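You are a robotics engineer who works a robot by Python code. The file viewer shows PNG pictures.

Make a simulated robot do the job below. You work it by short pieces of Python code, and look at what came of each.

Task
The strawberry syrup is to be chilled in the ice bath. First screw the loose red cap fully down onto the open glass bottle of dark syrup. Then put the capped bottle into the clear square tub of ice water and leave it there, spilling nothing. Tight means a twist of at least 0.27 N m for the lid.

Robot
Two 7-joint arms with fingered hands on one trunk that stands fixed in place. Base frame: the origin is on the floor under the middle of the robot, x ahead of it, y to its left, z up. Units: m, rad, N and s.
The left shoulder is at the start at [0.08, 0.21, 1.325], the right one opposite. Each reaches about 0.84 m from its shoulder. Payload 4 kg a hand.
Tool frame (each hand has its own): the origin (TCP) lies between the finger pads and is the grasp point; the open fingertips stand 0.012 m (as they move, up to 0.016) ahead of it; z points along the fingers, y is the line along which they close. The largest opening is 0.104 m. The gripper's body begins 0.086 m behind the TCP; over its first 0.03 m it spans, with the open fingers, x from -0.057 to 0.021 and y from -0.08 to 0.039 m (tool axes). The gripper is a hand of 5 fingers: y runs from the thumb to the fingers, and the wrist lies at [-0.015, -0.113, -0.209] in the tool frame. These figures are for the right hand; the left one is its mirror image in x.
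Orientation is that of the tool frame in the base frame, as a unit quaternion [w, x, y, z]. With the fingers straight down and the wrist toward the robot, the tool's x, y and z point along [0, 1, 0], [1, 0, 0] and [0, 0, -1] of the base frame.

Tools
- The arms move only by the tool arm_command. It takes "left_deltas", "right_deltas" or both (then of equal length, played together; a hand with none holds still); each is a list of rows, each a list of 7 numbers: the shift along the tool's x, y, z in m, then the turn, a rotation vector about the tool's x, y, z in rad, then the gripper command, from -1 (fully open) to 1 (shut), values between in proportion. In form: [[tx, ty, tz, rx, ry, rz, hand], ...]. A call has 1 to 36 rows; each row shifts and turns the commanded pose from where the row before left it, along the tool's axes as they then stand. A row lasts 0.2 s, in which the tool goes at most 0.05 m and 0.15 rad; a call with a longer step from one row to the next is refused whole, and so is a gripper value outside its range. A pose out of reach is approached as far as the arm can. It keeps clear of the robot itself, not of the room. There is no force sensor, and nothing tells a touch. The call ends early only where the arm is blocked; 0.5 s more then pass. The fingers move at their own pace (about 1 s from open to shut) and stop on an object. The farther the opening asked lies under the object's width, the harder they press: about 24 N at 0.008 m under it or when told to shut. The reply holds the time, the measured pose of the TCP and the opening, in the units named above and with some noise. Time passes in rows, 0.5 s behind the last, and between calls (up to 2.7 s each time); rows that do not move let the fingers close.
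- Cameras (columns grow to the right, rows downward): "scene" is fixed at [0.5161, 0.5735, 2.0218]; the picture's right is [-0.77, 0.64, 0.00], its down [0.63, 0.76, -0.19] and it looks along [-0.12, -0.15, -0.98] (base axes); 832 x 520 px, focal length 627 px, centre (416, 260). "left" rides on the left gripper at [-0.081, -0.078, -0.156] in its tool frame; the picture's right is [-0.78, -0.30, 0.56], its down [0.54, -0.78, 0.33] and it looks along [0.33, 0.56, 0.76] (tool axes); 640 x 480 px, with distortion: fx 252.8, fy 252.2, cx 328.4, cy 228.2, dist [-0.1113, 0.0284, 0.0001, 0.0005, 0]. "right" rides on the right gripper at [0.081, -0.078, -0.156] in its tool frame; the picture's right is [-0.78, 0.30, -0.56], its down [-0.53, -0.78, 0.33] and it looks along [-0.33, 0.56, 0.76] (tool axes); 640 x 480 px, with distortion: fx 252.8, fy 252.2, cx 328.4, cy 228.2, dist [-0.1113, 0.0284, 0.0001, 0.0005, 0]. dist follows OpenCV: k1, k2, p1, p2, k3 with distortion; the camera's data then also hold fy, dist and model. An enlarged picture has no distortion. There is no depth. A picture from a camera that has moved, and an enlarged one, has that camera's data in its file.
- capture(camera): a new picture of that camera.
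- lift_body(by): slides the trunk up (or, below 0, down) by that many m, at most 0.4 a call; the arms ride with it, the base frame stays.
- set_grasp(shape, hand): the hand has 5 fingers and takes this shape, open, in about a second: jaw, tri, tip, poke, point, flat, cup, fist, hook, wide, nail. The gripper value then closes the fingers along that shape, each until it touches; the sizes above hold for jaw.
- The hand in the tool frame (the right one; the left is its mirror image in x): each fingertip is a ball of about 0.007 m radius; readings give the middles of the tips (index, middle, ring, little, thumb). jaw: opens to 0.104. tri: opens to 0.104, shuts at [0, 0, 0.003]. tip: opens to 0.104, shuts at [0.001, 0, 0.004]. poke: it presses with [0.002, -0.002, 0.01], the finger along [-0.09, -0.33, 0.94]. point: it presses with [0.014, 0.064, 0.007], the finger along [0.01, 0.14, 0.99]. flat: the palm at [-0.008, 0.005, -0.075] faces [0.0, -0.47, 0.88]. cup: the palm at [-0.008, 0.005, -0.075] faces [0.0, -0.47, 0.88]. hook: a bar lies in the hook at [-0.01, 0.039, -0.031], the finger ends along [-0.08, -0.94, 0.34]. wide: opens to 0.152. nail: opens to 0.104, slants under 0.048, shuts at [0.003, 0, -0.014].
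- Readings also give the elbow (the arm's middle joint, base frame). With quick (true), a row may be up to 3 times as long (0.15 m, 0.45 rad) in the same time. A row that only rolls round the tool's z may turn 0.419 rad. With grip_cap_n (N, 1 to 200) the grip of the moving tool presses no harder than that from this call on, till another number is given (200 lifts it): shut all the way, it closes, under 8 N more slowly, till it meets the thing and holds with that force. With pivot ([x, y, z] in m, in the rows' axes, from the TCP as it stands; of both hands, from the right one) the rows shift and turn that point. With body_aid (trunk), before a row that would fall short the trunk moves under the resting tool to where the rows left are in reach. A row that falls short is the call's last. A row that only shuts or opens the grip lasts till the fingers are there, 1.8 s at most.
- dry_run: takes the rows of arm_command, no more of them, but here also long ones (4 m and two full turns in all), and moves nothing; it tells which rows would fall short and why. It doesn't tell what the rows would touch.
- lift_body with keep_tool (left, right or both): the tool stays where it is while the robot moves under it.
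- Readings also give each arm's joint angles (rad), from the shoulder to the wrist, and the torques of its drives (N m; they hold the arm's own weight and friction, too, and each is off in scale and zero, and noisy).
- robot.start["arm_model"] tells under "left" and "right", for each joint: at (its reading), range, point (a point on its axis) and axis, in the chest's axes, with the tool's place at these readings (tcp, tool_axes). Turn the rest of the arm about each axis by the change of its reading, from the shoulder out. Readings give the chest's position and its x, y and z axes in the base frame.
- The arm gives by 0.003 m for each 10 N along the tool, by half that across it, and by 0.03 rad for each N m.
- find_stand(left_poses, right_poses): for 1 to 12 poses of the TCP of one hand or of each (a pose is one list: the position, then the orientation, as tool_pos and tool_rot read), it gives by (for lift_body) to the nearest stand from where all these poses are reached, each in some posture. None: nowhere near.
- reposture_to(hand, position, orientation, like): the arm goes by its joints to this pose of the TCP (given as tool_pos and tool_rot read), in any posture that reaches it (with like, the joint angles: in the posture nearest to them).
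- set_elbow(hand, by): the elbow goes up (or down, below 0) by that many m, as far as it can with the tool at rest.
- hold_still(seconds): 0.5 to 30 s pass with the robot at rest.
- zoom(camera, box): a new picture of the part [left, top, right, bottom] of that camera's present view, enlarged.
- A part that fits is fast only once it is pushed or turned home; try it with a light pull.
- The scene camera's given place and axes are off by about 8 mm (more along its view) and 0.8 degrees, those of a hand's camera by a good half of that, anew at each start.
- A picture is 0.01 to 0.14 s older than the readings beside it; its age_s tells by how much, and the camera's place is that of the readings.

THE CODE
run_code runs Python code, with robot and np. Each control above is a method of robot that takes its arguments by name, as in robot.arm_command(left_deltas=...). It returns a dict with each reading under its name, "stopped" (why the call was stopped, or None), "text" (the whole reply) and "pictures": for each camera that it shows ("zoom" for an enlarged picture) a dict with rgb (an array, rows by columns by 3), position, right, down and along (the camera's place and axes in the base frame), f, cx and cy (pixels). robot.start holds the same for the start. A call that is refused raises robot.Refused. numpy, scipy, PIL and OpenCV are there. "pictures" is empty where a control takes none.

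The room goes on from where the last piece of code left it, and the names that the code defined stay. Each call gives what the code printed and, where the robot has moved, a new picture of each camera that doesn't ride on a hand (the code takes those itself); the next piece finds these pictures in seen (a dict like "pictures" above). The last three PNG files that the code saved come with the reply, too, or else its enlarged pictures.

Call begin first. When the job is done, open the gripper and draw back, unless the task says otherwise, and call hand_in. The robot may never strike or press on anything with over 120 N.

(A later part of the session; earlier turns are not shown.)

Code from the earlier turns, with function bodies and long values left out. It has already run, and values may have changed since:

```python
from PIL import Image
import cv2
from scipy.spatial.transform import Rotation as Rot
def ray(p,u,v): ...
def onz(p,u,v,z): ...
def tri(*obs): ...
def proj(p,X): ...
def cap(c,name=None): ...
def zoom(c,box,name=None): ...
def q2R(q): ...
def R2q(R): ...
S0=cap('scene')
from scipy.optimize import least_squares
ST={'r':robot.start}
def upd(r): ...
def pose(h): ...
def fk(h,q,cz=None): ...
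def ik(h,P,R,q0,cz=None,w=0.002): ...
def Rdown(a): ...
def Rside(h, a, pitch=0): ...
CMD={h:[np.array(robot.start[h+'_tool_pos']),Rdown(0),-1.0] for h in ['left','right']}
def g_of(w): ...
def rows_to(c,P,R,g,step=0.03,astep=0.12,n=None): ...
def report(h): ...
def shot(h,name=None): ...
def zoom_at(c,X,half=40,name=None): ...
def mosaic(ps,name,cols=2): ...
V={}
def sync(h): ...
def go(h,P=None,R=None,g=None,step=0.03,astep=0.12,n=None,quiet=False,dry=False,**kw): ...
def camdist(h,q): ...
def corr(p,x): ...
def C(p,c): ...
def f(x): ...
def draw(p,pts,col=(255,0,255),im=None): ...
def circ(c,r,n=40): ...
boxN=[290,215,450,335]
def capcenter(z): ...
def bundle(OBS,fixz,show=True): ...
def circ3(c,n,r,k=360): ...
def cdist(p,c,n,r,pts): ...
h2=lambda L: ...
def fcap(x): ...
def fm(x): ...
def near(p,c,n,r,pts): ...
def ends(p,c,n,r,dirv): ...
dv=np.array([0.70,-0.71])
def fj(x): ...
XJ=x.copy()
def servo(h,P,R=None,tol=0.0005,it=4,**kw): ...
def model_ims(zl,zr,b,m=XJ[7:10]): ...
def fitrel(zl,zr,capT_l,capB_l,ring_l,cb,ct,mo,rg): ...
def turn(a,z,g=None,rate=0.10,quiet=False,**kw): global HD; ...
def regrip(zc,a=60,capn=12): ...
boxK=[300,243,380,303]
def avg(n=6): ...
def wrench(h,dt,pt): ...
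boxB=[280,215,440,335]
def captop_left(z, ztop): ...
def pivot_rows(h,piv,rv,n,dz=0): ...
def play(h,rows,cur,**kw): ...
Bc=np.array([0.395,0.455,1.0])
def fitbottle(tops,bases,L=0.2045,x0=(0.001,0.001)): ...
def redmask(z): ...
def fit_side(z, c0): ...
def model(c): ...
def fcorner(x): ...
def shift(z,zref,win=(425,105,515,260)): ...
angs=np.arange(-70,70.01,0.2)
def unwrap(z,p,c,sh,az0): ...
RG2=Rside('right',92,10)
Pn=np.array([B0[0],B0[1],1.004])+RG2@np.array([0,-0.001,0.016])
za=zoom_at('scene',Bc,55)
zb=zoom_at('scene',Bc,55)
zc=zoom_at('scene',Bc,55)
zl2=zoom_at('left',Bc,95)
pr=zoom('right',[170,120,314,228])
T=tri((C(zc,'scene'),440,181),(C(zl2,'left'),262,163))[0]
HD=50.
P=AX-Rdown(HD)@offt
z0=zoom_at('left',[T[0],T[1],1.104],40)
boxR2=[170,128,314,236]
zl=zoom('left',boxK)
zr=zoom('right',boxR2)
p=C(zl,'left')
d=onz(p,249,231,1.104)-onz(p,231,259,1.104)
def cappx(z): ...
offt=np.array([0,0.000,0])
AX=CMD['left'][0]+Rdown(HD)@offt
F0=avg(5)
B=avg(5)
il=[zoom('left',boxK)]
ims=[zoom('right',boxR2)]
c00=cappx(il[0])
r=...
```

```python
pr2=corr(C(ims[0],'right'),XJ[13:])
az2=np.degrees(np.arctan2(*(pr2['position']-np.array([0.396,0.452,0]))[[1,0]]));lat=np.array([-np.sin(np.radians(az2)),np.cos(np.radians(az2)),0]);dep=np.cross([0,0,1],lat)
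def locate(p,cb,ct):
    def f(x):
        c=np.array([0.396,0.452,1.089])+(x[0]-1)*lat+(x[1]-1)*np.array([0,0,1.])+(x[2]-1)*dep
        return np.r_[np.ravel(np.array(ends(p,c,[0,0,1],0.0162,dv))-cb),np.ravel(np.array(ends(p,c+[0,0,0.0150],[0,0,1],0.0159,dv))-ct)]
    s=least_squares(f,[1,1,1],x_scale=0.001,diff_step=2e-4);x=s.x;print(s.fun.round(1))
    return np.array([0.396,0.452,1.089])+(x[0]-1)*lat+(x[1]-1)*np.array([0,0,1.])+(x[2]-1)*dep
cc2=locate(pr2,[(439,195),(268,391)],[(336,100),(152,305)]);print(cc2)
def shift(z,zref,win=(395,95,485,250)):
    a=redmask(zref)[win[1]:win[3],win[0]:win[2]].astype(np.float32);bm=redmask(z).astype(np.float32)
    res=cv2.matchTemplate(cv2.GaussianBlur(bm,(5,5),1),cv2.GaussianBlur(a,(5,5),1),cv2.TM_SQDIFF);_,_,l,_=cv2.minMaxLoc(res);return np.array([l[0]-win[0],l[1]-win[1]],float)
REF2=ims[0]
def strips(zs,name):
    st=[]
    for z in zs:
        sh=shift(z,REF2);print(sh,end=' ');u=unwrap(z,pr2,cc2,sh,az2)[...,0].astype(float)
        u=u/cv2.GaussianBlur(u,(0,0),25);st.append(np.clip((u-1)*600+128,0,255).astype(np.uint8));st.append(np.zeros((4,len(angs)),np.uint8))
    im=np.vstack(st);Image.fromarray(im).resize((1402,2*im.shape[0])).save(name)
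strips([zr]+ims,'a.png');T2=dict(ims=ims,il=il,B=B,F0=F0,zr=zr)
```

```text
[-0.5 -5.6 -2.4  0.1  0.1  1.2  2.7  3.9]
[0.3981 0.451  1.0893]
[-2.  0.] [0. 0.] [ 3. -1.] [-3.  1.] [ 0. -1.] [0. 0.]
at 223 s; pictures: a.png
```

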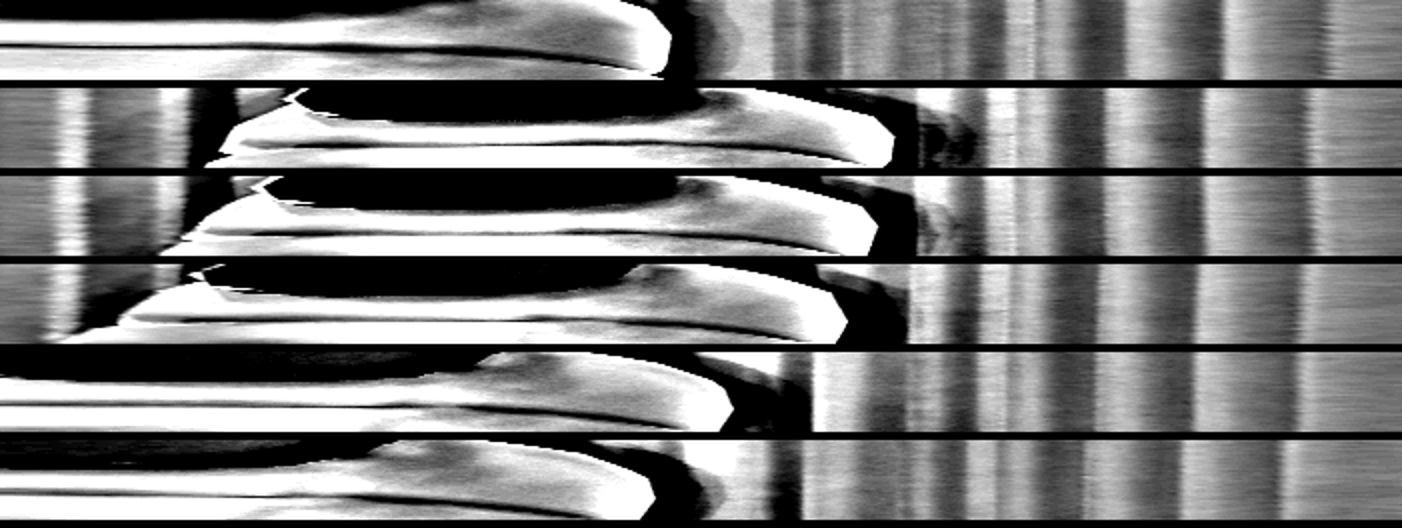

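```python
def cappx(z):
    im=z['rgb'].astype(float);r,g,b=im[...,0],im[...,1],im[...,2]
    m=((r>60)&(r>1.55*g)&(b>0.85*g)).astype(np.uint8);m=cv2.morphologyEx(m,cv2.MORPH_OPEN,np.ones((9,9),np.uint8))
    cs,_=cv2.findContours(m,cv2.RETR_EXTERNAL,cv2.CHAIN_APPROX_NONE);c=max(cs,key=cv2.contourArea)[:,0];return int(c[:,0].min()),int(c[:,1].min())
print([cappx(z) for z in il])
Z7=F0[0]
il=[il[-1]];ims=[ims[-1]];ib=[zoom('right',boxB)]
for a in [32,29,26,23,20]:
    AX=AX+Rdown(a)@np.array([-0.0006,0,0])
    r=turn(a,1.1032,rate=0.03,quiet=True);t0=r['left_joint torques'][6];A=avg(3);r=ST['r']
    il.append(zoom('left',boxK));ims.append(zoom('right',boxR2));ib.append(zoom('right',boxB));px=cappx(il[-1])
    print(a,t0,'dL',A[0]-Z7,'dR',A[1]-B[1],'\n   tips',r['left_fingertips'][:2],r['left_fingertips'][4],px,'rotz',Rot.from_matrix(pose('left')[1]@CMD['left'][1].T).as_rotvec()[2].round(4))
    if px[0]>120 or r['left_fingertips'][4][0]>0.0025: break
strips(ims,'a.png');mosaic(il,'b.png',3);mosaic(ims,'c.png',3)
```

```text
[(100, 102), (105, 99), (104, 105), (104, 97), (109, 97)]
32 -0.28 dL [-0.1007  0.0993  0.3487  0.1753  0.1053  0.3187 -0.2707] dR [ 0.392   0.1413 -0.1027  0.1007 -0.114  -0.016  -0.0827] 
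   tips [[-0.0092, 0.0184, 0.0044], [0.0095, 0.0166, 0.0033]] [-0.0001, -0.0211, 0.0028] (109, 96) rotz 0.0134
29 -0.36 dL [-0.624  -0.3207  0.292   0.332   0.2553  0.5953 -0.2807] dR [ 0.2987 -0.122  -0.576   0.0473 -0.104   0.0107 -0.056 ] 
   tips [[-0.0092, 0.0184, 0.0044], [0.0095, 0.0166, 0.0033]] [-0.0009, -0.0211, 0.003] (111, 95) rotz 0.0085
26 -0.27 dL [-0.8407 -0.3173  0.3753  0.3787  0.3087  0.7087 -0.314 ] dR [-0.728  -0.1987 -0.4027 -0.1227 -0.1207 -0.076  -0.066 ] 
   tips [[-0.0107, 0.0185, 0.0032], [0.0095, 0.0154, 0.0024]] [-0.0009, -0.0211, 0.003] (113, 93) rotz 0.0159
23 -0.33 dL [-0.7173 -0.064   0.432   0.4853  0.2953  0.7753 -0.3207] dR [-0.5613 -0.0887 -0.2293 -0.3427 -0.1173 -0.0893 -0.0727] 
   tips [[-0.0107, 0.0185, 0.0032], [0.0095, 0.0154, 0.0024]] [-0.0009, -0.0211, 0.003] (117, 91) rotz 0.0172
20 -0.42 dL [-1.004   0.0393  0.4187  0.402   0.4287  0.752  -0.3307] dR [-0.5213 -0.2187 -0.7127 -0.846  -0.1473 -0.106  -0.0627] 
   tips [[-0.0107, 0.0185, 0.0032], [0.0075, 0.0153, 0.003]] [-0.0009, -0.0211, 0.003] (119, 89) rotz 0.0163
[0. 0.] [ 0. -1.] [ 3. -5.] [ 9. -9.] [ 12. -12.] [ 17. -13.]
at 235 s; pictures: scene, a.png, b.png, c.png
```

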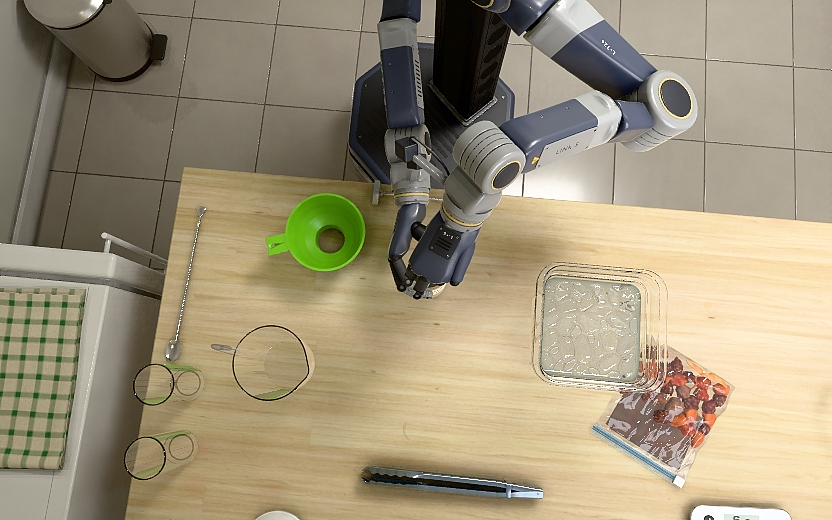

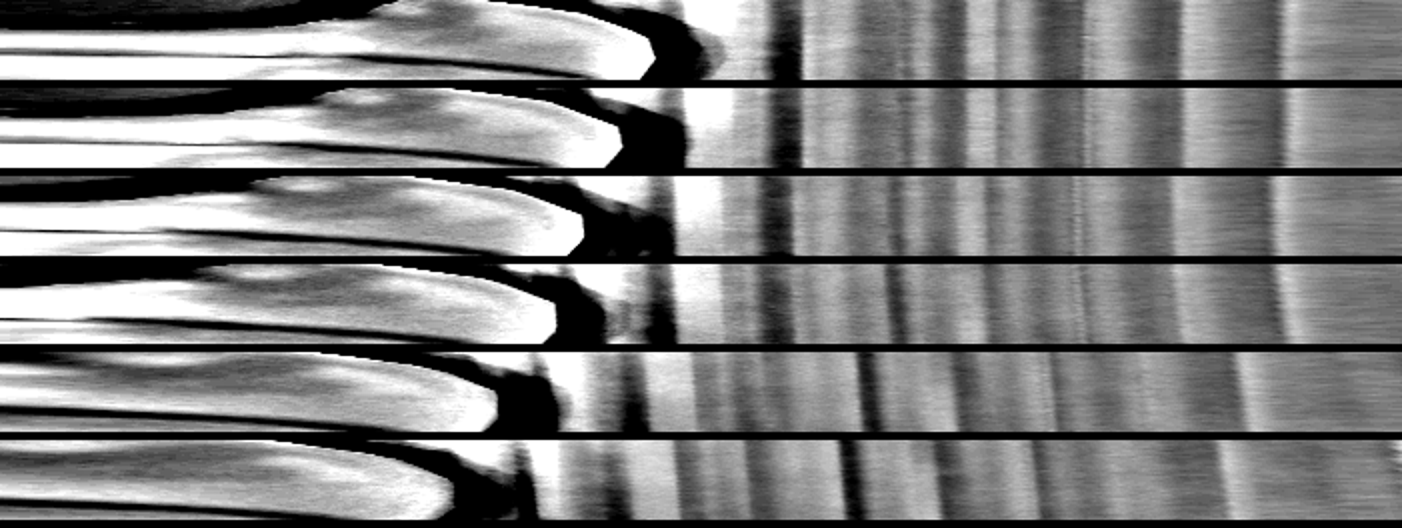

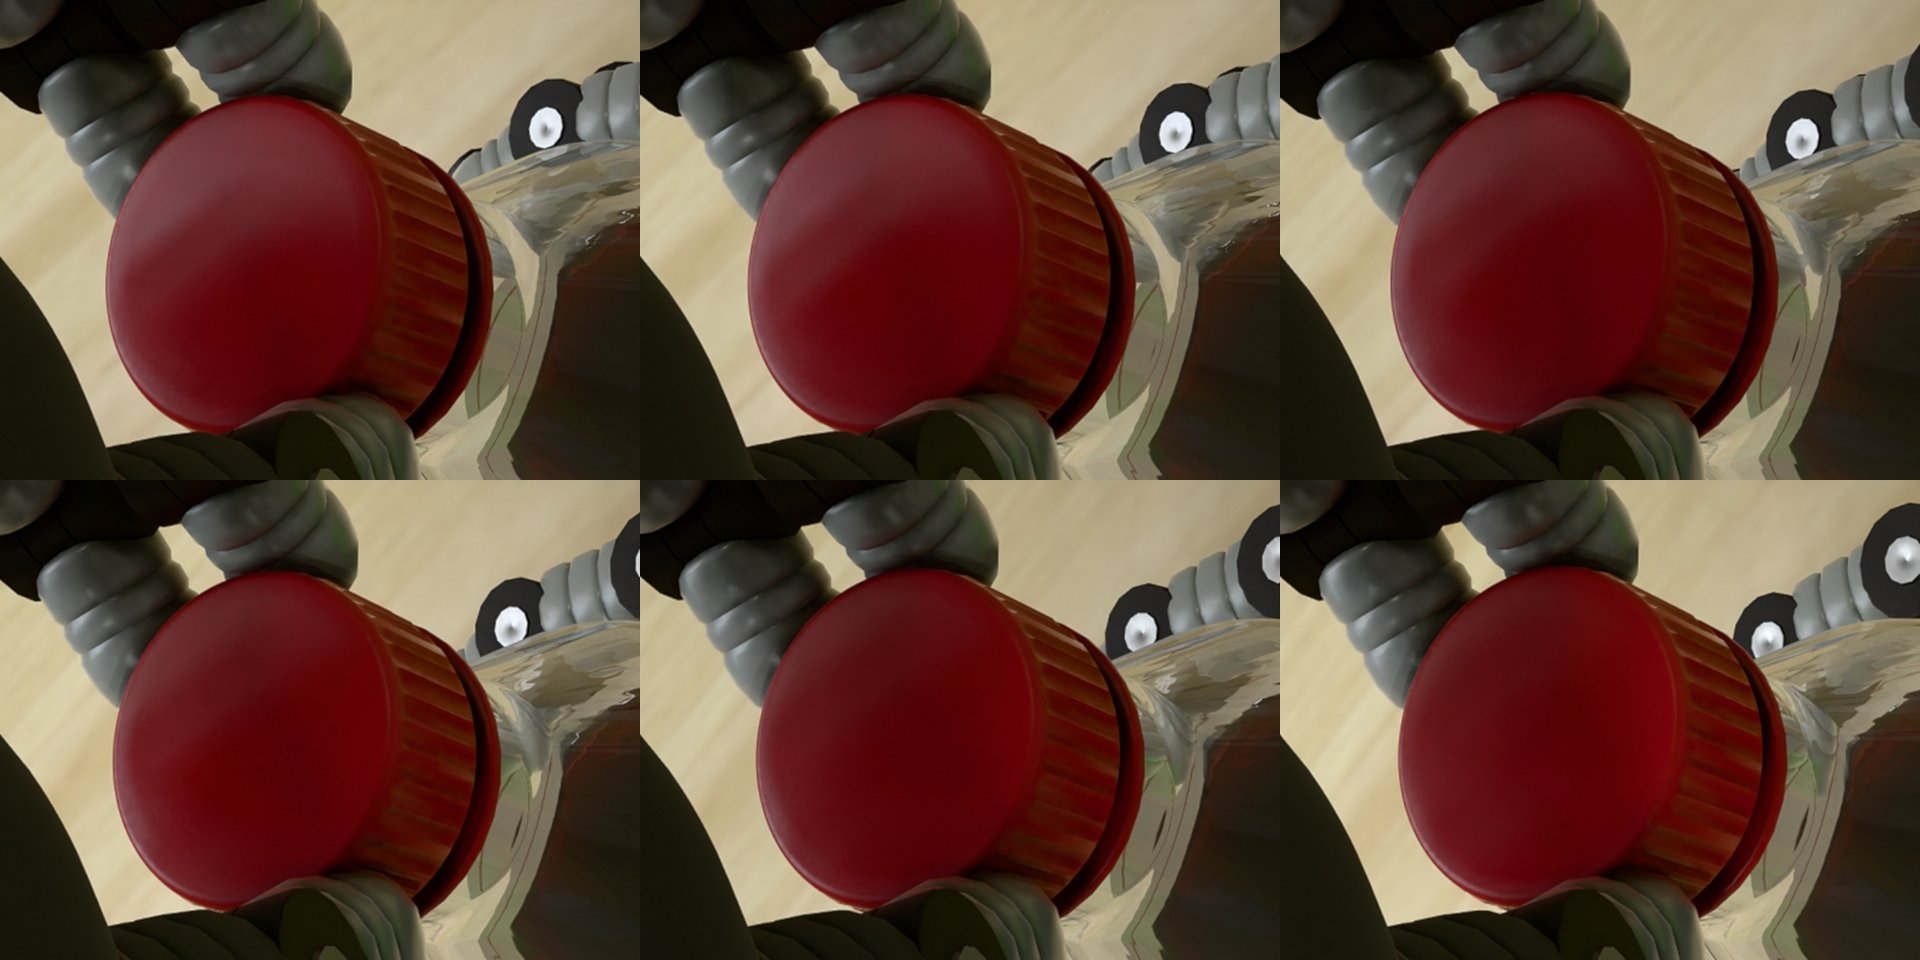

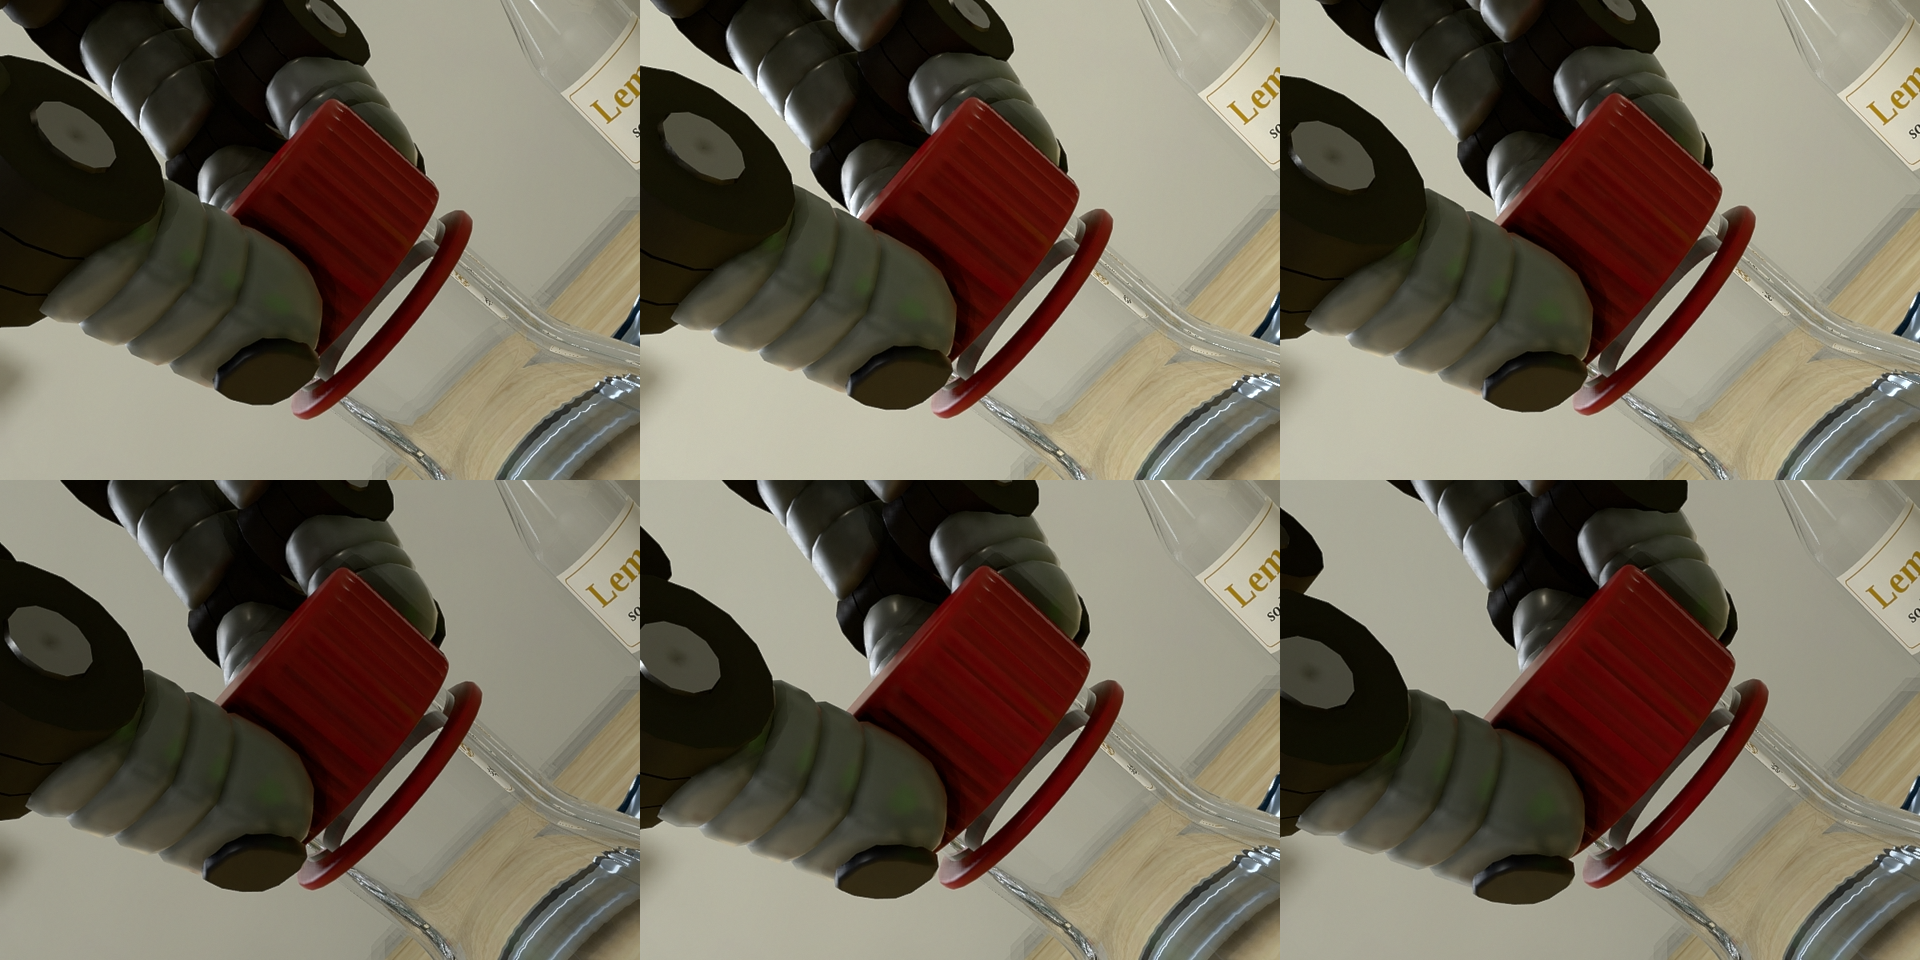

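```python
def avg2(n):
    L=[];Rr=[];rz=[]
    for k in range(n):
        r=upd(robot.hold_still(seconds=0.5));L.append(r['left_joint torques']);Rr.append(r['right_joint torques']);rz.append(Rot.from_matrix(pose('left')[1]@CMD['left'][1].T).as_rotvec()[2])
    return np.mean(L,0),np.mean(Rr,0),np.mean(rz)
A=avg2(3)
r=go('left',g=g_of(0.058),n=4);print(r['left_fingertips'])
U=avg2(6);report('right');print(ST['r']['right_fingertips'])
ptc=np.array([0.397,0.451,1.098])
print('dL',A[0]-U[0],'drot',A[2]-U[2]);print(wrench('left',A[0]-U[0],ptc));print('dR',A[1]-U[1])
zr3=zoom('right',boxR2);zl=zoom('left',boxK)
strips([T2['zr'],ims[-1],zr3],'a.png')
mosaic([ib[0],zoom('right',boxB),zr3,zl],'b.png')
```

```text
left pos [0.3984 0.4475 1.1036] err mm [-1.4 -0.3  0.4] rot err [ 0.002 -0.001  0.002] w 0.0575 q [ 1.71  1.3  -1.22  1.98  1.12 -1.43  0.5 ] tq [1.0, 7.29, 6.24, -0.04, -0.39, 0.91, -0.06]
[[-0.0074, 0.0365, 0.0041], [0.0082, 0.0364, 0.0028], [0.0246, -0.0072, -0.0555], [0.0358, -0.0078, -0.0629], [0.0002, -0.0375, 0.004]]
right pos [0.3942 0.4716 1.0036] err mm [-2.3  0.9  4.4] rot err [0.005 0.    0.   ] w 0.0423 q [-1.36  0.92  0.8   0.52 -0.37  0.12  1.22] tq [0.22, 11.2, -1.5, 4.73, -0.19, 0.23, -0.07]
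[[0.0059, 0.0248, 0.0026], [-0.0109, 0.0271, 0.0037], [-0.0266, 0.0301, 0.0006], [-0.0416, 0.0372, -0.0132], [-0.0002, -0.0255, 0.0019]]
dL [-0.4983  0.0417  0.12    0.0883  0.0583  0.41   -0.3217] drot 0.013488364917760893
(array([ 1.304 ,  0.9626,  0.103 , -0.1373, -0.0093, -0.4988]), array([1.4778, 0.9059, 1.206 , 0.2137, 0.3954, 0.1252]))
dR [-0.5967 -0.325  -0.31   -0.2317 -0.0767 -0.0117 -0.0333]
[-2.  0.] [ 17. -13.] [ 12. -10.]
at 241 s; pictures: scene, a.png, b.png
```

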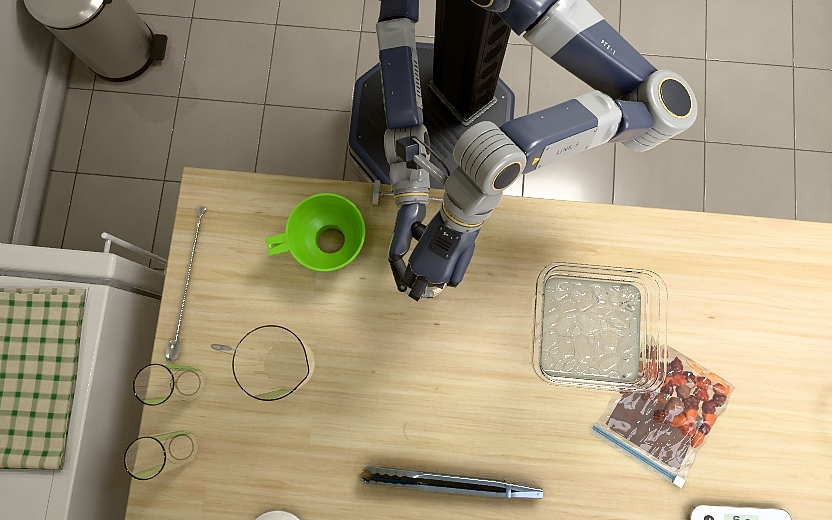

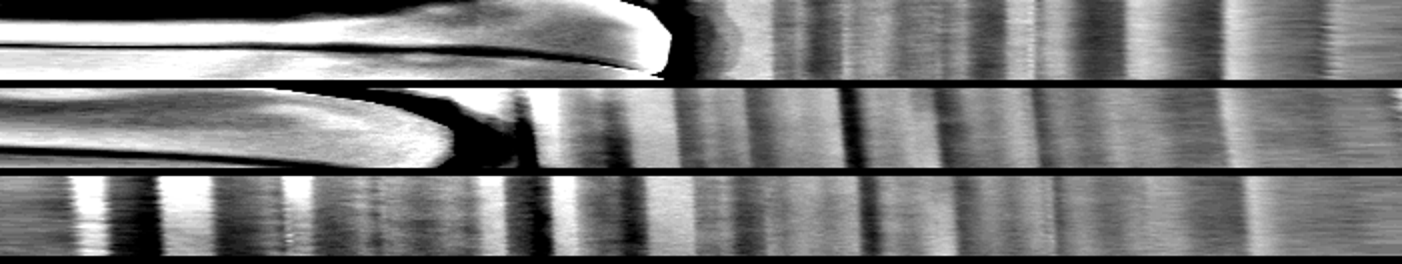

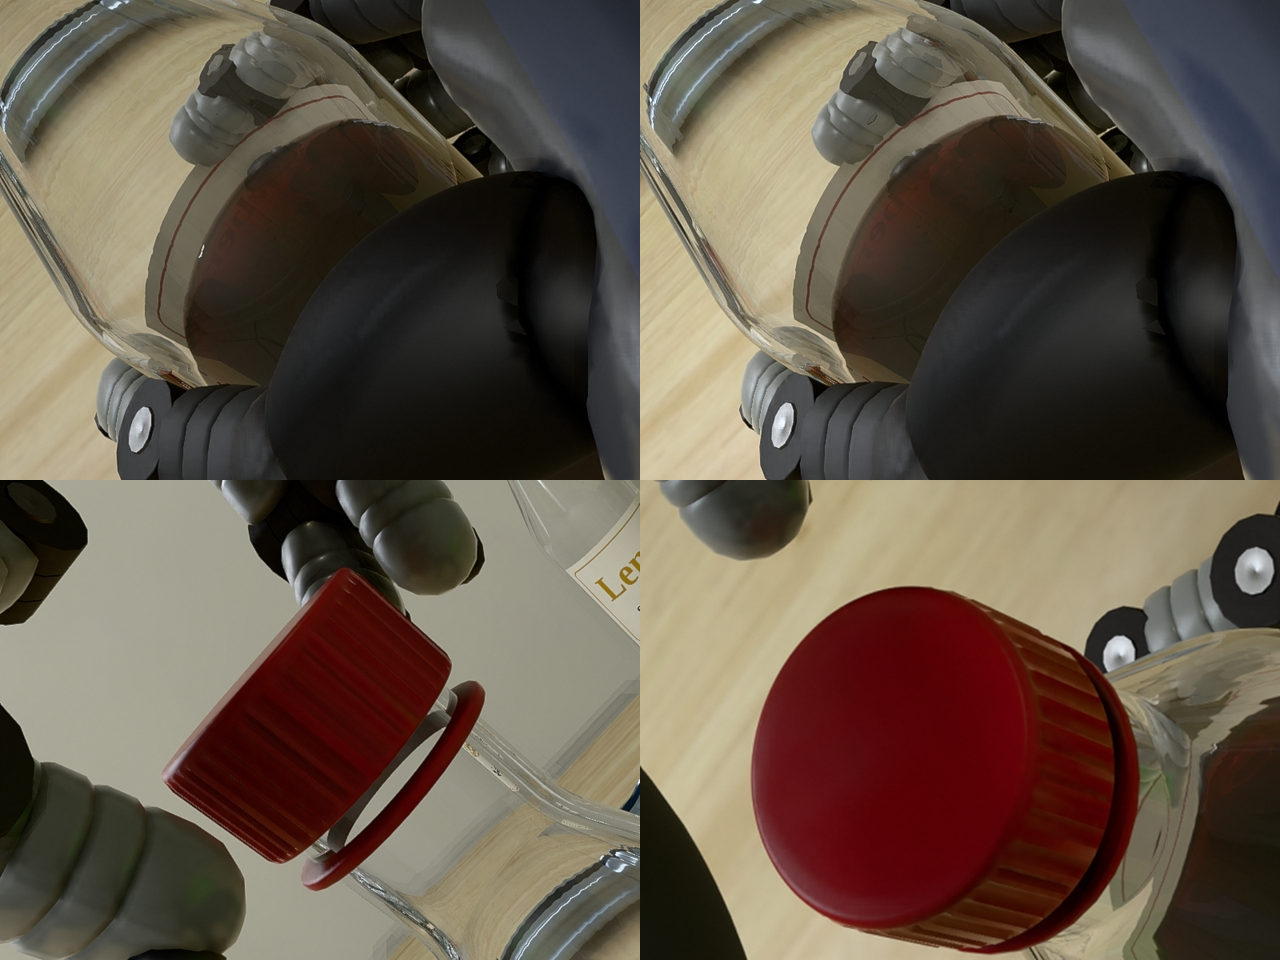

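```python
go('left',CMD['left'][0]+[0,0,0.07],step=0.015,quiet=True)
go('left',[0.40,0.54,1.20],Rdown(20),step=0.025,quiet=True)
go('right',CMD['right'][0]+[0,0,0.003],n=2,quiet=True)
go('right',g=1.0,n=2,grip_cap_n=6,quiet=True)
go('right',g=g_of(0.06),n=3,quiet=True)
r=go('right',g=-1,n=5);print(r['right_fingertips'])
zs=zoom_at('scene',Bc,55)
go('right',CMD['right'][0]+[0,-0.04,0.05],step=0.012,quiet=True)
go('right',CMD['right'][0]+[0,-0.07,0.09],step=0.02)
zs2=zoom_at('scene',Bc,55)
mosaic([zs,zs2],'a.png')
```

```text
right pos [0.3951 0.4721 1.0033] err mm [-1.4  1.4  1.1] rot err [-0.002  0.005 -0.001] w 0.0998 q [-1.37  0.92  0.79  0.55 -0.37  0.1   1.22] tq [-0.13, 13.34, -2.6, 6.87, -0.1, 0.94, -0.01]
[[0.0061, 0.0582, 0.0032], [-0.0106, 0.0578, 0.0041], [-0.0289, 0.0589, -0.0002], [-0.0424, 0.054, -0.0176], [0.0004, -0.06, 0.0008]]
right pos [0.3935 0.3614 1.1421] err mm [-3.   0.7 -0.1] rot err [ 0.     0.003 -0.001] w 0.0998 q [-1.36  0.64  0.47  1.44 -0.1  -0.58  1.28] tq [-0.47, 10.78, -2.03, 6.94, -0.01, 0.96, 0.05]
at 252 s; pictures: scene, a.png
```

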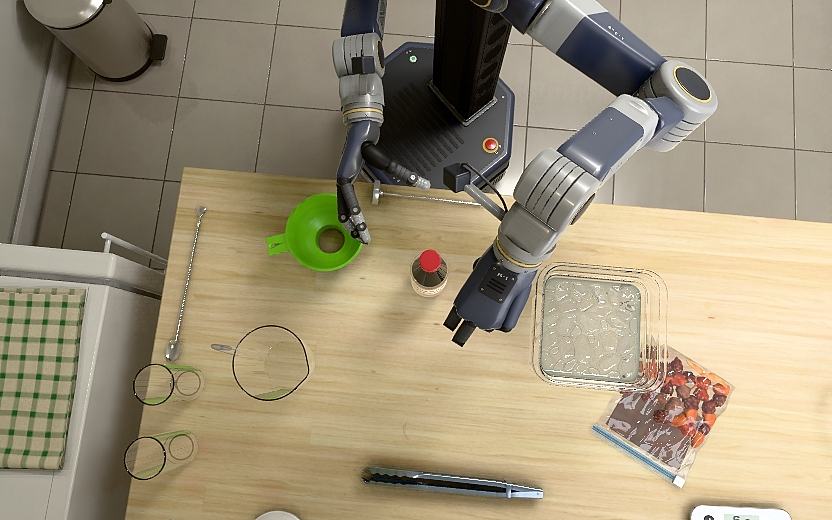

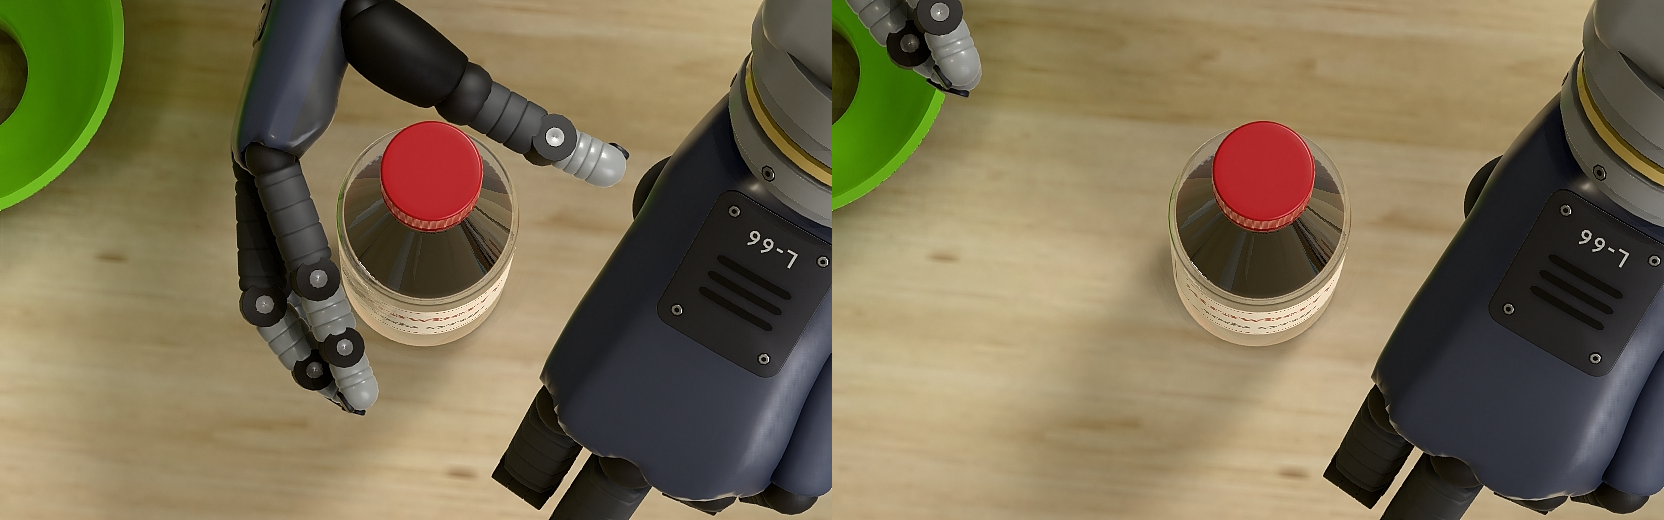

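```python
go('right',[0.44,0.25,1.17],RG2,step=0.03)
r=upd(robot.lift_body(by=0.10,keep_tool='both'));print(r['chest position']);report('left');report('right')
Sc=C(S0,'scene')
obs=[(Sc,[(555,262.5),(645,268),(666.5,290),(665,372),(640,393),(555,387),(532,365),(535.5,285)]),
(C(V['2'][2],'left'),[(374,312),(411,415),(395,442),(315,461),(287,440),(272,355)]),
(C(V['3'][2],'left'),[(470,303),(580,313),(424,340),(417,400)]),
(C(V['1'][2],'left'),[(350,309),(415,339),(424,385),(397,460)])]
def f(x):
    res=[];c,s=np.cos(x[3]),np.sin(x[3])
    for p,pts in obs:
        for u,v in pts:
            d=onz(p,u,v,x[2])[:2]-x[:2];res.append(max(abs(c*d[0]+s*d[1]),abs(-s*d[0]+c*d[1]))-x[4])
    return res
s=least_squares(f,[0.26,0.69,1.08,0.8,0.1],loss='soft_l1',f_scale=0.002);TUB=s.x;print(TUB,np.round(s.fun,3))
def sq(z,h):
    c,s_=np.cos(TUB[3]),np.sin(TUB[3]);pts=[]
    for t in np.linspace(-0.8,0.8,15):
        for a,b in [(t,1),(t,-1),(1,t),(-1,t)]: pts.append([TUB[0]+h*(c*a-s_*b),TUB[1]+h*(s_*a+c*b),z])
    return pts
zt_r=zoom_at('right',[TUB[0],TUB[1],1.0],110);zt_s=zoom_at('scene',[TUB[0],TUB[1],1.0],90)
mosaic([draw(C(zt_r,'right'),sq(TUB[2],TUB[4])+sq(0.9,0.075)),draw(C(zt_s,'scene'),sq(TUB[2],TUB[4])+sq(0.9,0.075)),cap('right')],'a.png')
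```

```text
right pos [0.4378 0.2495 1.1698] err mm [-2.2 -0.5 -0.2] rot err [0.    0.001 0.001] w 0.0998 q [-1.12  0.51  0.44  1.73  0.26 -0.83  1.04] tq [0.35, 9.25, -1.49, 6.33, 0.34, 0.93, 0.0]
[0.002, 0.0029, 1.3738]
left pos [0.3988 0.5378 1.2002] err mm [-1.2 -2.2  0.2] rot err [0.001 0.002 0.002] w 0.0575 q [ 1.74  1.29 -1.17  1.7   1.19 -1.36  0.18] tq [0.79, 9.09, 6.58, 0.84, -0.09, 0.89, 0.0]
right pos [0.4391 0.2503 1.1693] err mm [-0.9  0.3 -0.7] rot err [-0.002  0.003  0.001] w 0.0998 q [-1.1   0.32  0.42  1.58  0.46 -0.52  0.89] tq [-0.36, 8.59, -0.58, 8.21, 0.16, 0.75, 0.01]
[0.2657 0.6846 1.0894 0.7796 0.0949] [-0.004  0.001  0.004  0.005 -0.004  0.     0.     0.003  0.004 -0.001 -0.003 -0.003  0.003 -0.    -0.001  0.    -0.004 -0.002  0.002  0.001  0.001 -0.001]
at 256 s; pictures: scene, a.png
```

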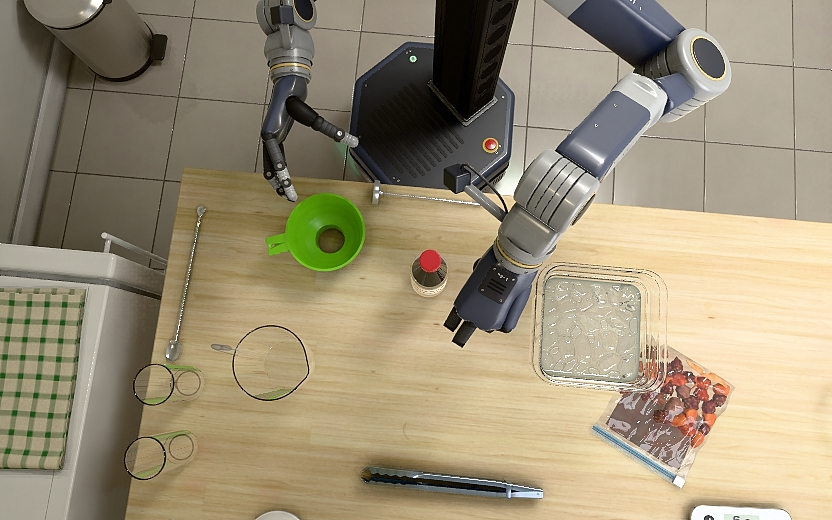

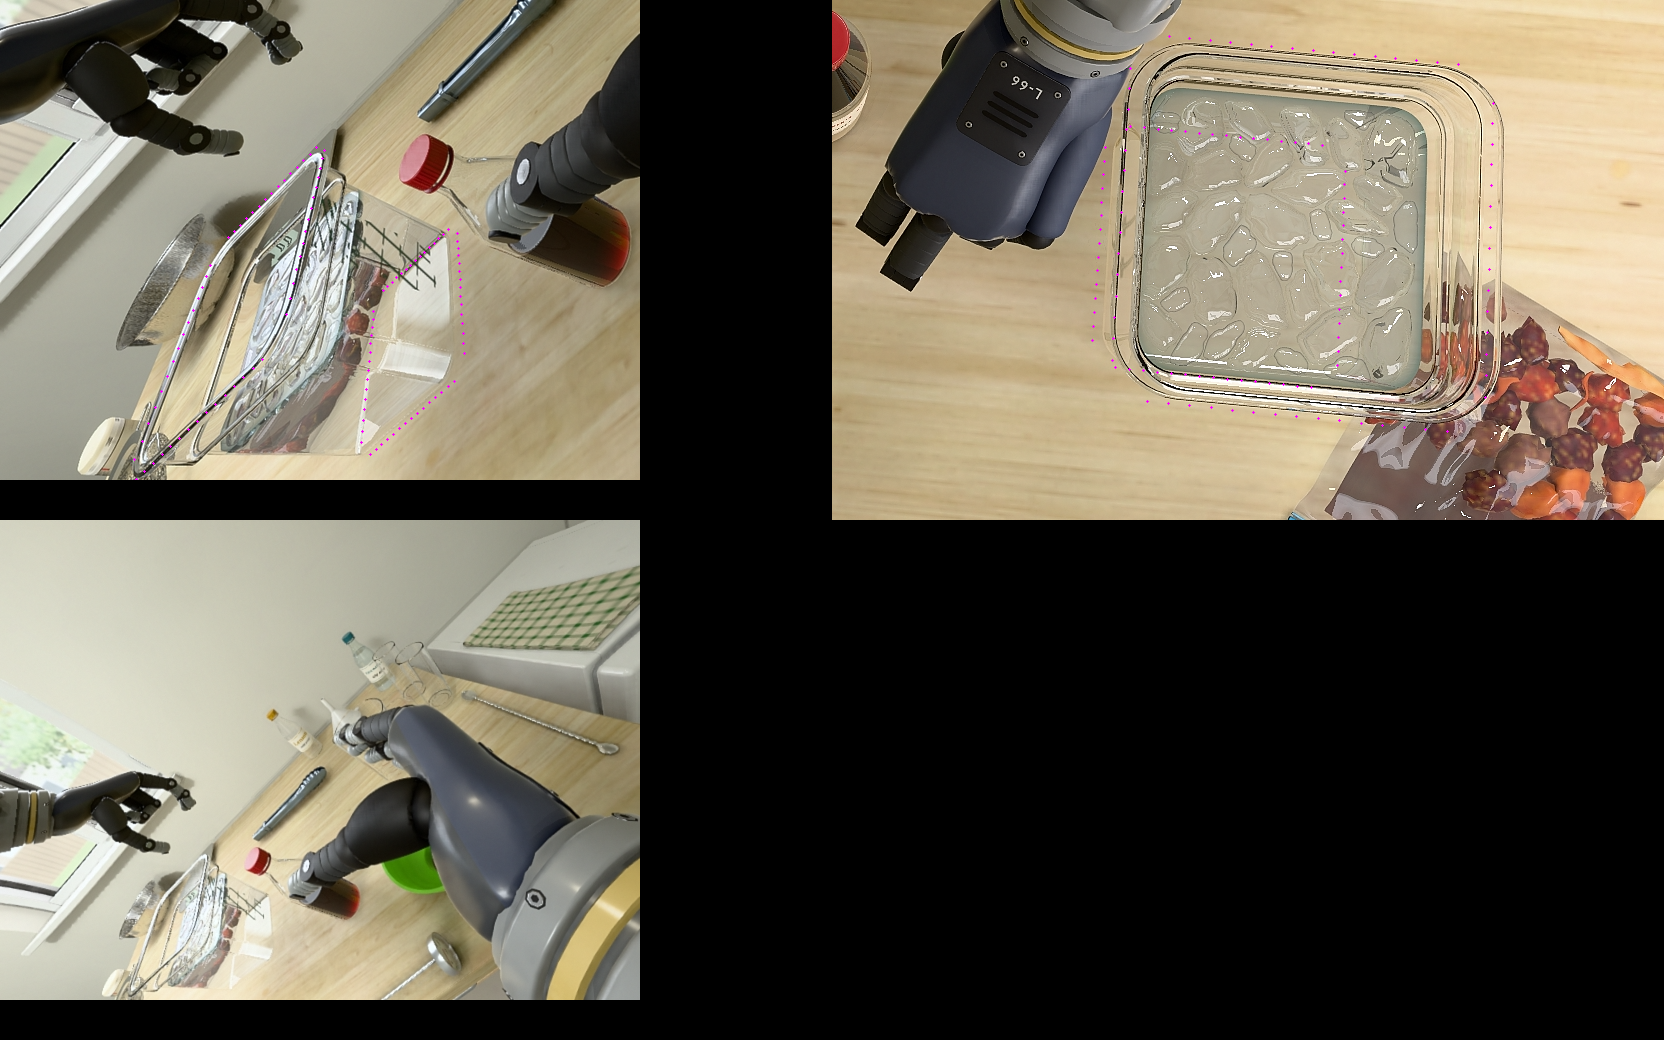

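```python
T=onz(C(zs2,'scene'),432,171,1.1043);print(T)
HD=45.;offt=np.array([0,0.0005,0]);P=T-Rdown(HD)@offt+[0.0012,0.001,0]
go('left',[P[0],P[1],1.17],Rdown(HD),g=g_of(0.06),step=0.025,quiet=True)
go('left',[P[0],P[1],1.125],step=0.015,quiet=True)
z0=zoom_at('left',T,40);print(onz(C(z0,'left'),*capcenter(z0)[0],1.104))
r=go('left',[P[0],P[1],1.1022],step=0.008)
zl=zoom('left',boxK);print(cappx(zl))
c=CMD['left'];R=Rdown(HD);pts=[np.array([P[0],P[1],1.325]),np.array([0.265,0.685,1.325]),np.array([0.265,0.685,1.105])]
rows=[];cur=c
for q in pts: rows+=rows_to(cur,q,R,1,0.04);cur=[q,R,1]
print(robot.dry_run(left_deltas=rows)['text'])
mosaic([z0,zl],'a.png')
```

```text
[0.3963 0.4485 1.1043]
[0.3961 0.448  1.104 ]
left pos [0.397  0.4463 1.1022] err mm [-0.1 -2.9  0. ] rot err [ 0.002 -0.001 -0.003] w 0.0581 q [ 1.68  1.09 -1.53  2.02  0.59 -1.47  1.02] tq [0.4, 6.24, 6.03, 1.84, -0.71, 0.5, 0.0]
(90, 103)
every row is in reach
left fingertips at the last pose, as now bent (base frame): [[0.295, 0.704, 1.101], [0.283, 0.716, 1.102], [0.241, 0.696, 1.161], [0.232, 0.702, 1.166], [0.237, 0.657, 1.102]]
at 259 s; pictures: scene, a.png
```

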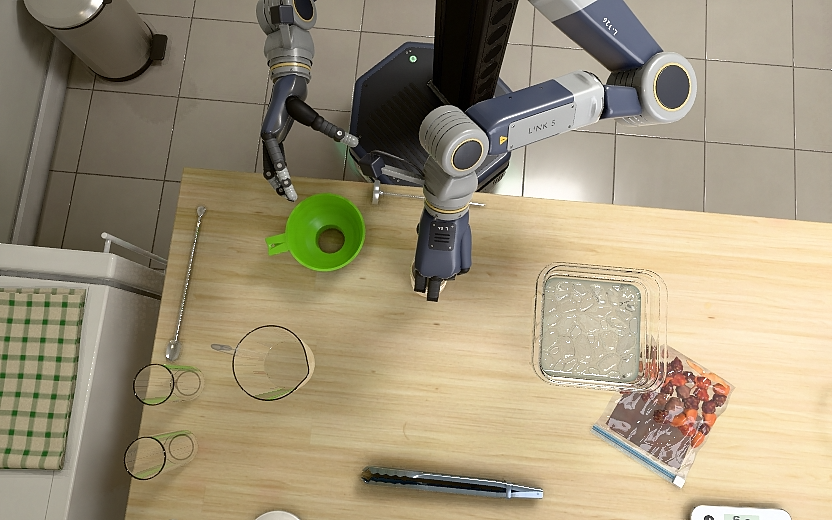

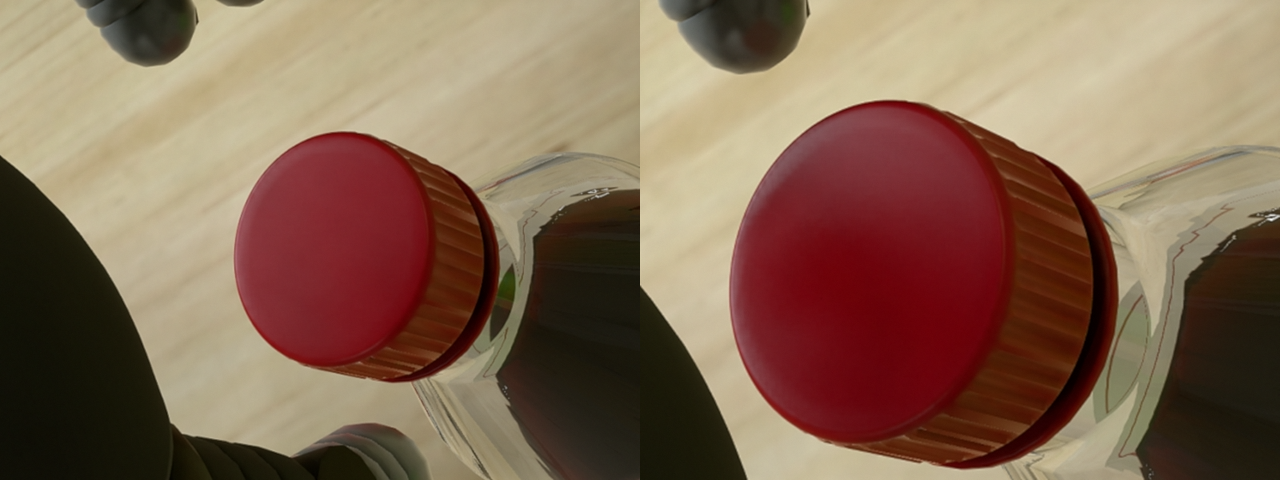

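```python
p=C(zl,'left');d=onz(p,228,272,1.104)-onz(p,237,260,1.104);print(d)
go('left',CMD['left'][0]+d*0.8,n=3)
print(cappx(zoom('left',boxK)))
go('left',g=g_of(0.040),n=1,quiet=True)
go('left',g=1.0,n=3,grip_cap_n=5,quiet=True)
r=go('left',g=1.0,n=5,grip_cap_n=200);print(r['left_fingertips'])
Z0=CMD['left'][0][2]
a=zoom('left',boxN);print(cappx(zoom('left',boxK)))
r=go('left',CMD['left'][0]+[0,0,0.015],step=0.003);print(r['left_fingertips'])
b_=zoom('left',boxN);print(cappx(zoom('left',boxK)))
r=upd(robot.hold_still(seconds=3));report('left')
c_=zoom('left',boxN);print(cappx(zoom('left',boxK)))
mosaic([a,b_,c_,zoom_at('right',T-[0,0,0.08],75)],'a.png')
```

```text
[-0.0013  0.0005  0.    ]
left pos [0.3954 0.4485 1.1015] err mm [-0.6 -1.1 -0.7] rot err [ 0.002 -0.001 -0.003] w 0.0581 q [ 1.7   1.09 -1.53  2.03  0.59 -1.46  1.02] tq [0.75, 6.44, 5.42, 1.83, -0.68, 0.57, -0.03]
(107, 84)
left pos [0.3958 0.4481 1.1014] err mm [-0.2 -1.5 -0.8] rot err [ 0.002 -0.001 -0.003] w 0.0219 q [ 1.7   1.09 -1.53  2.03  0.59 -1.46  1.02] tq [1.39, 6.77, 5.99, 1.88, -0.77, 0.66, -0.08]
[[-0.0077, 0.0188, 0.0043], [0.0098, 0.0174, 0.0029], [0.026, -0.0055, -0.0652], [0.0373, -0.0059, -0.0701], [-0.0005, -0.0208, 0.0029]]
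(103, 85)
left pos [0.3953 0.4474 1.1168] err mm [-0.7 -2.2 -0.4] rot err [ 0.002 -0.001 -0.003] w 0.0214 q [ 1.68  1.12 -1.48  2.04  0.63 -1.5   1.01] tq [0.61, 8.12, 7.44, 2.36, -1.15, 1.06, 0.05]
[[-0.0077, 0.0188, 0.0043], [0.0098, 0.0174, 0.0029], [0.026, -0.0055, -0.0652], [0.0373, -0.0059, -0.0701], [-0.0005, -0.0208, 0.0029]]
(103, 85)
left pos [0.3954 0.4473 1.1166] err mm [-0.6 -2.3 -0.6] rot err [ 0.002 -0.001 -0.003] w 0.0213 q [ 1.68  1.12 -1.48  2.04  0.63 -1.5   1.01] tq [0.6, 7.69, 7.35, 2.16, -1.07, 1.02, 0.0]
(103, 87)
at 268 s; pictures: scene, a.png
```

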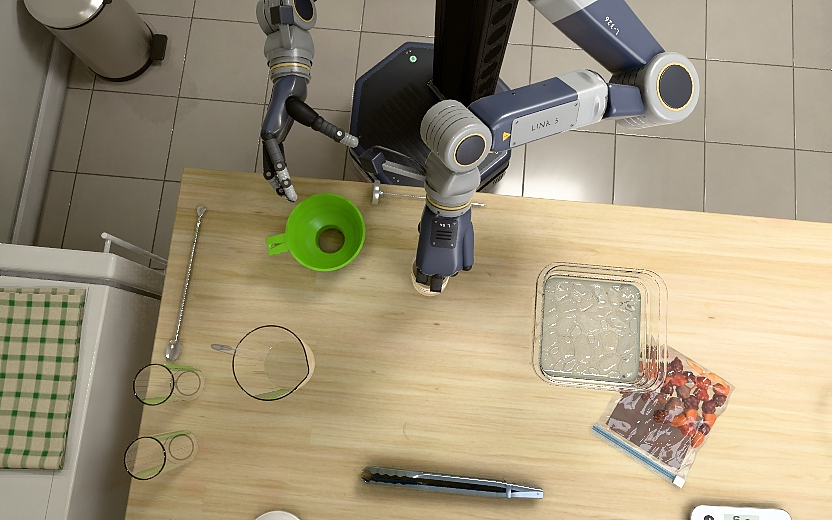

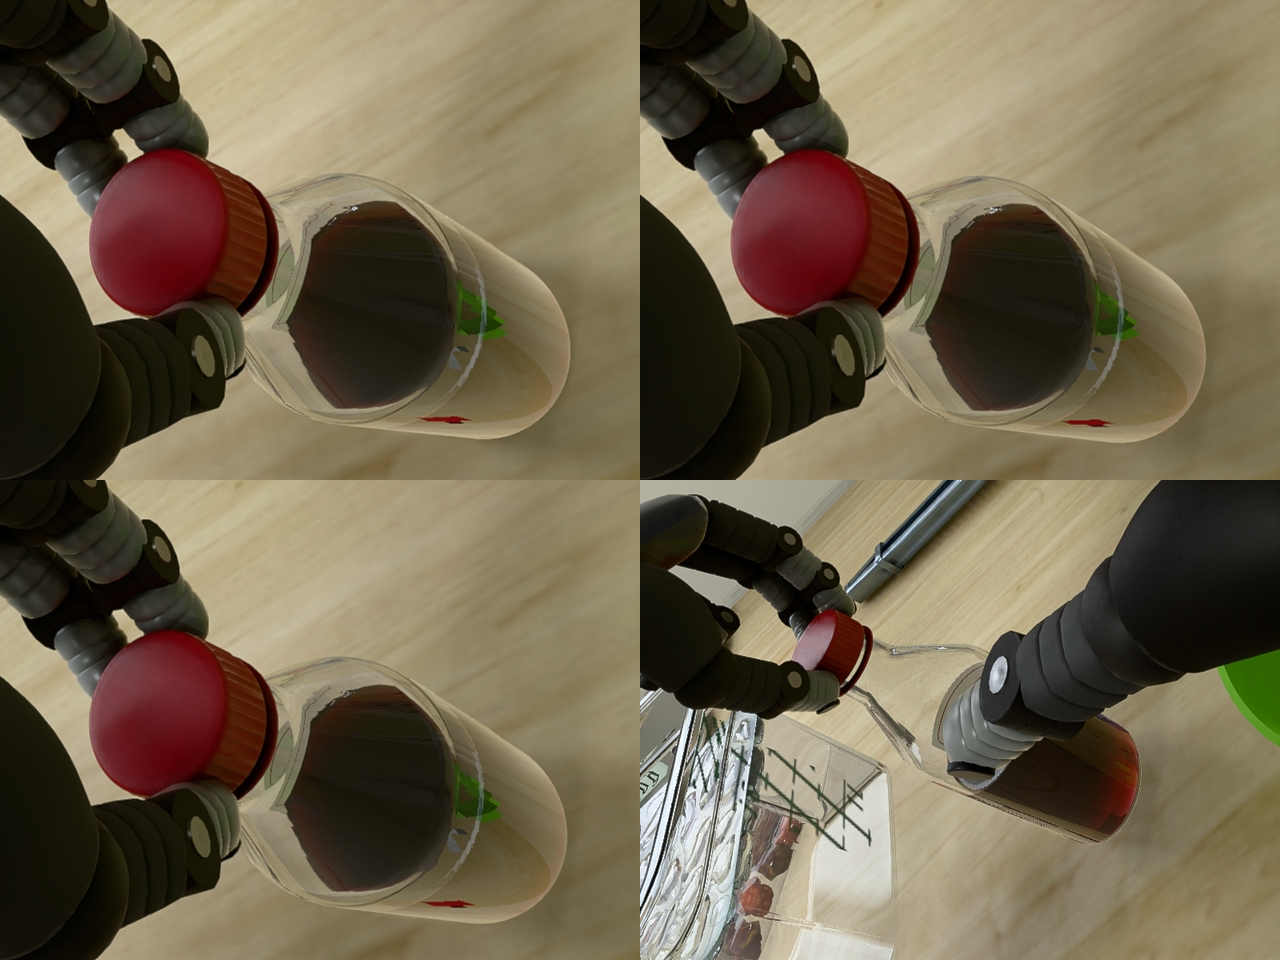

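```python
def smooth(h,P,n,**kw):
    c=CMD[h];P=np.array(P,float);cur=[c[0].copy(),c[1],c[2]];rows=[]
    for i in range(1,n+1):
        s=0.5-0.5*np.cos(np.pi*i/n);q=c[0]+(P-c[0])*s;rows+=rows_to(cur,q,c[1],c[2],n=1);cur=[q,c[1],c[2]]
    return play(h,rows,cur,**kw)
smooth('left',[CMD['left'][0][0]-0.01,CMD['left'][0][1]+0.04,1.33],16)
px=cappx(zoom('left',boxK));print(px)
assert abs(px[0]-103)<12 and abs(px[1]-86)<12
smooth('left',[0.2655,0.686,1.33],16)
print(cappx(zoom('left',boxK)))
P=pose('left')[0]
mosaic([zoom('left',boxN),zoom_at('right',[P[0],P[1],1.13],120),cap('left')],'a.png')
```

```text
left pos [0.3839 0.4875 1.3285] err mm [-2.1 -2.1 -1.5] rot err [0.    0.    0.004] w 0.0213 q [ 1.56  1.59 -0.9   1.82  1.18 -1.84  0.84] tq [1.3, 9.14, 7.88, -1.6, -0.93, 1.29, -0.02]
(104, 89)
left pos [0.2642 0.6849 1.331 ] err mm [-1.3 -1.1  1. ] rot err [0.    0.    0.001] w 0.0213 q [ 1.81  1.47 -0.72  1.35  1.12 -1.7   0.08] tq [0.81, 12.31, 7.05, 2.09, -0.14, 1.87, 0.05]
(97, 91)
at 276 s; pictures: scene, a.png
```

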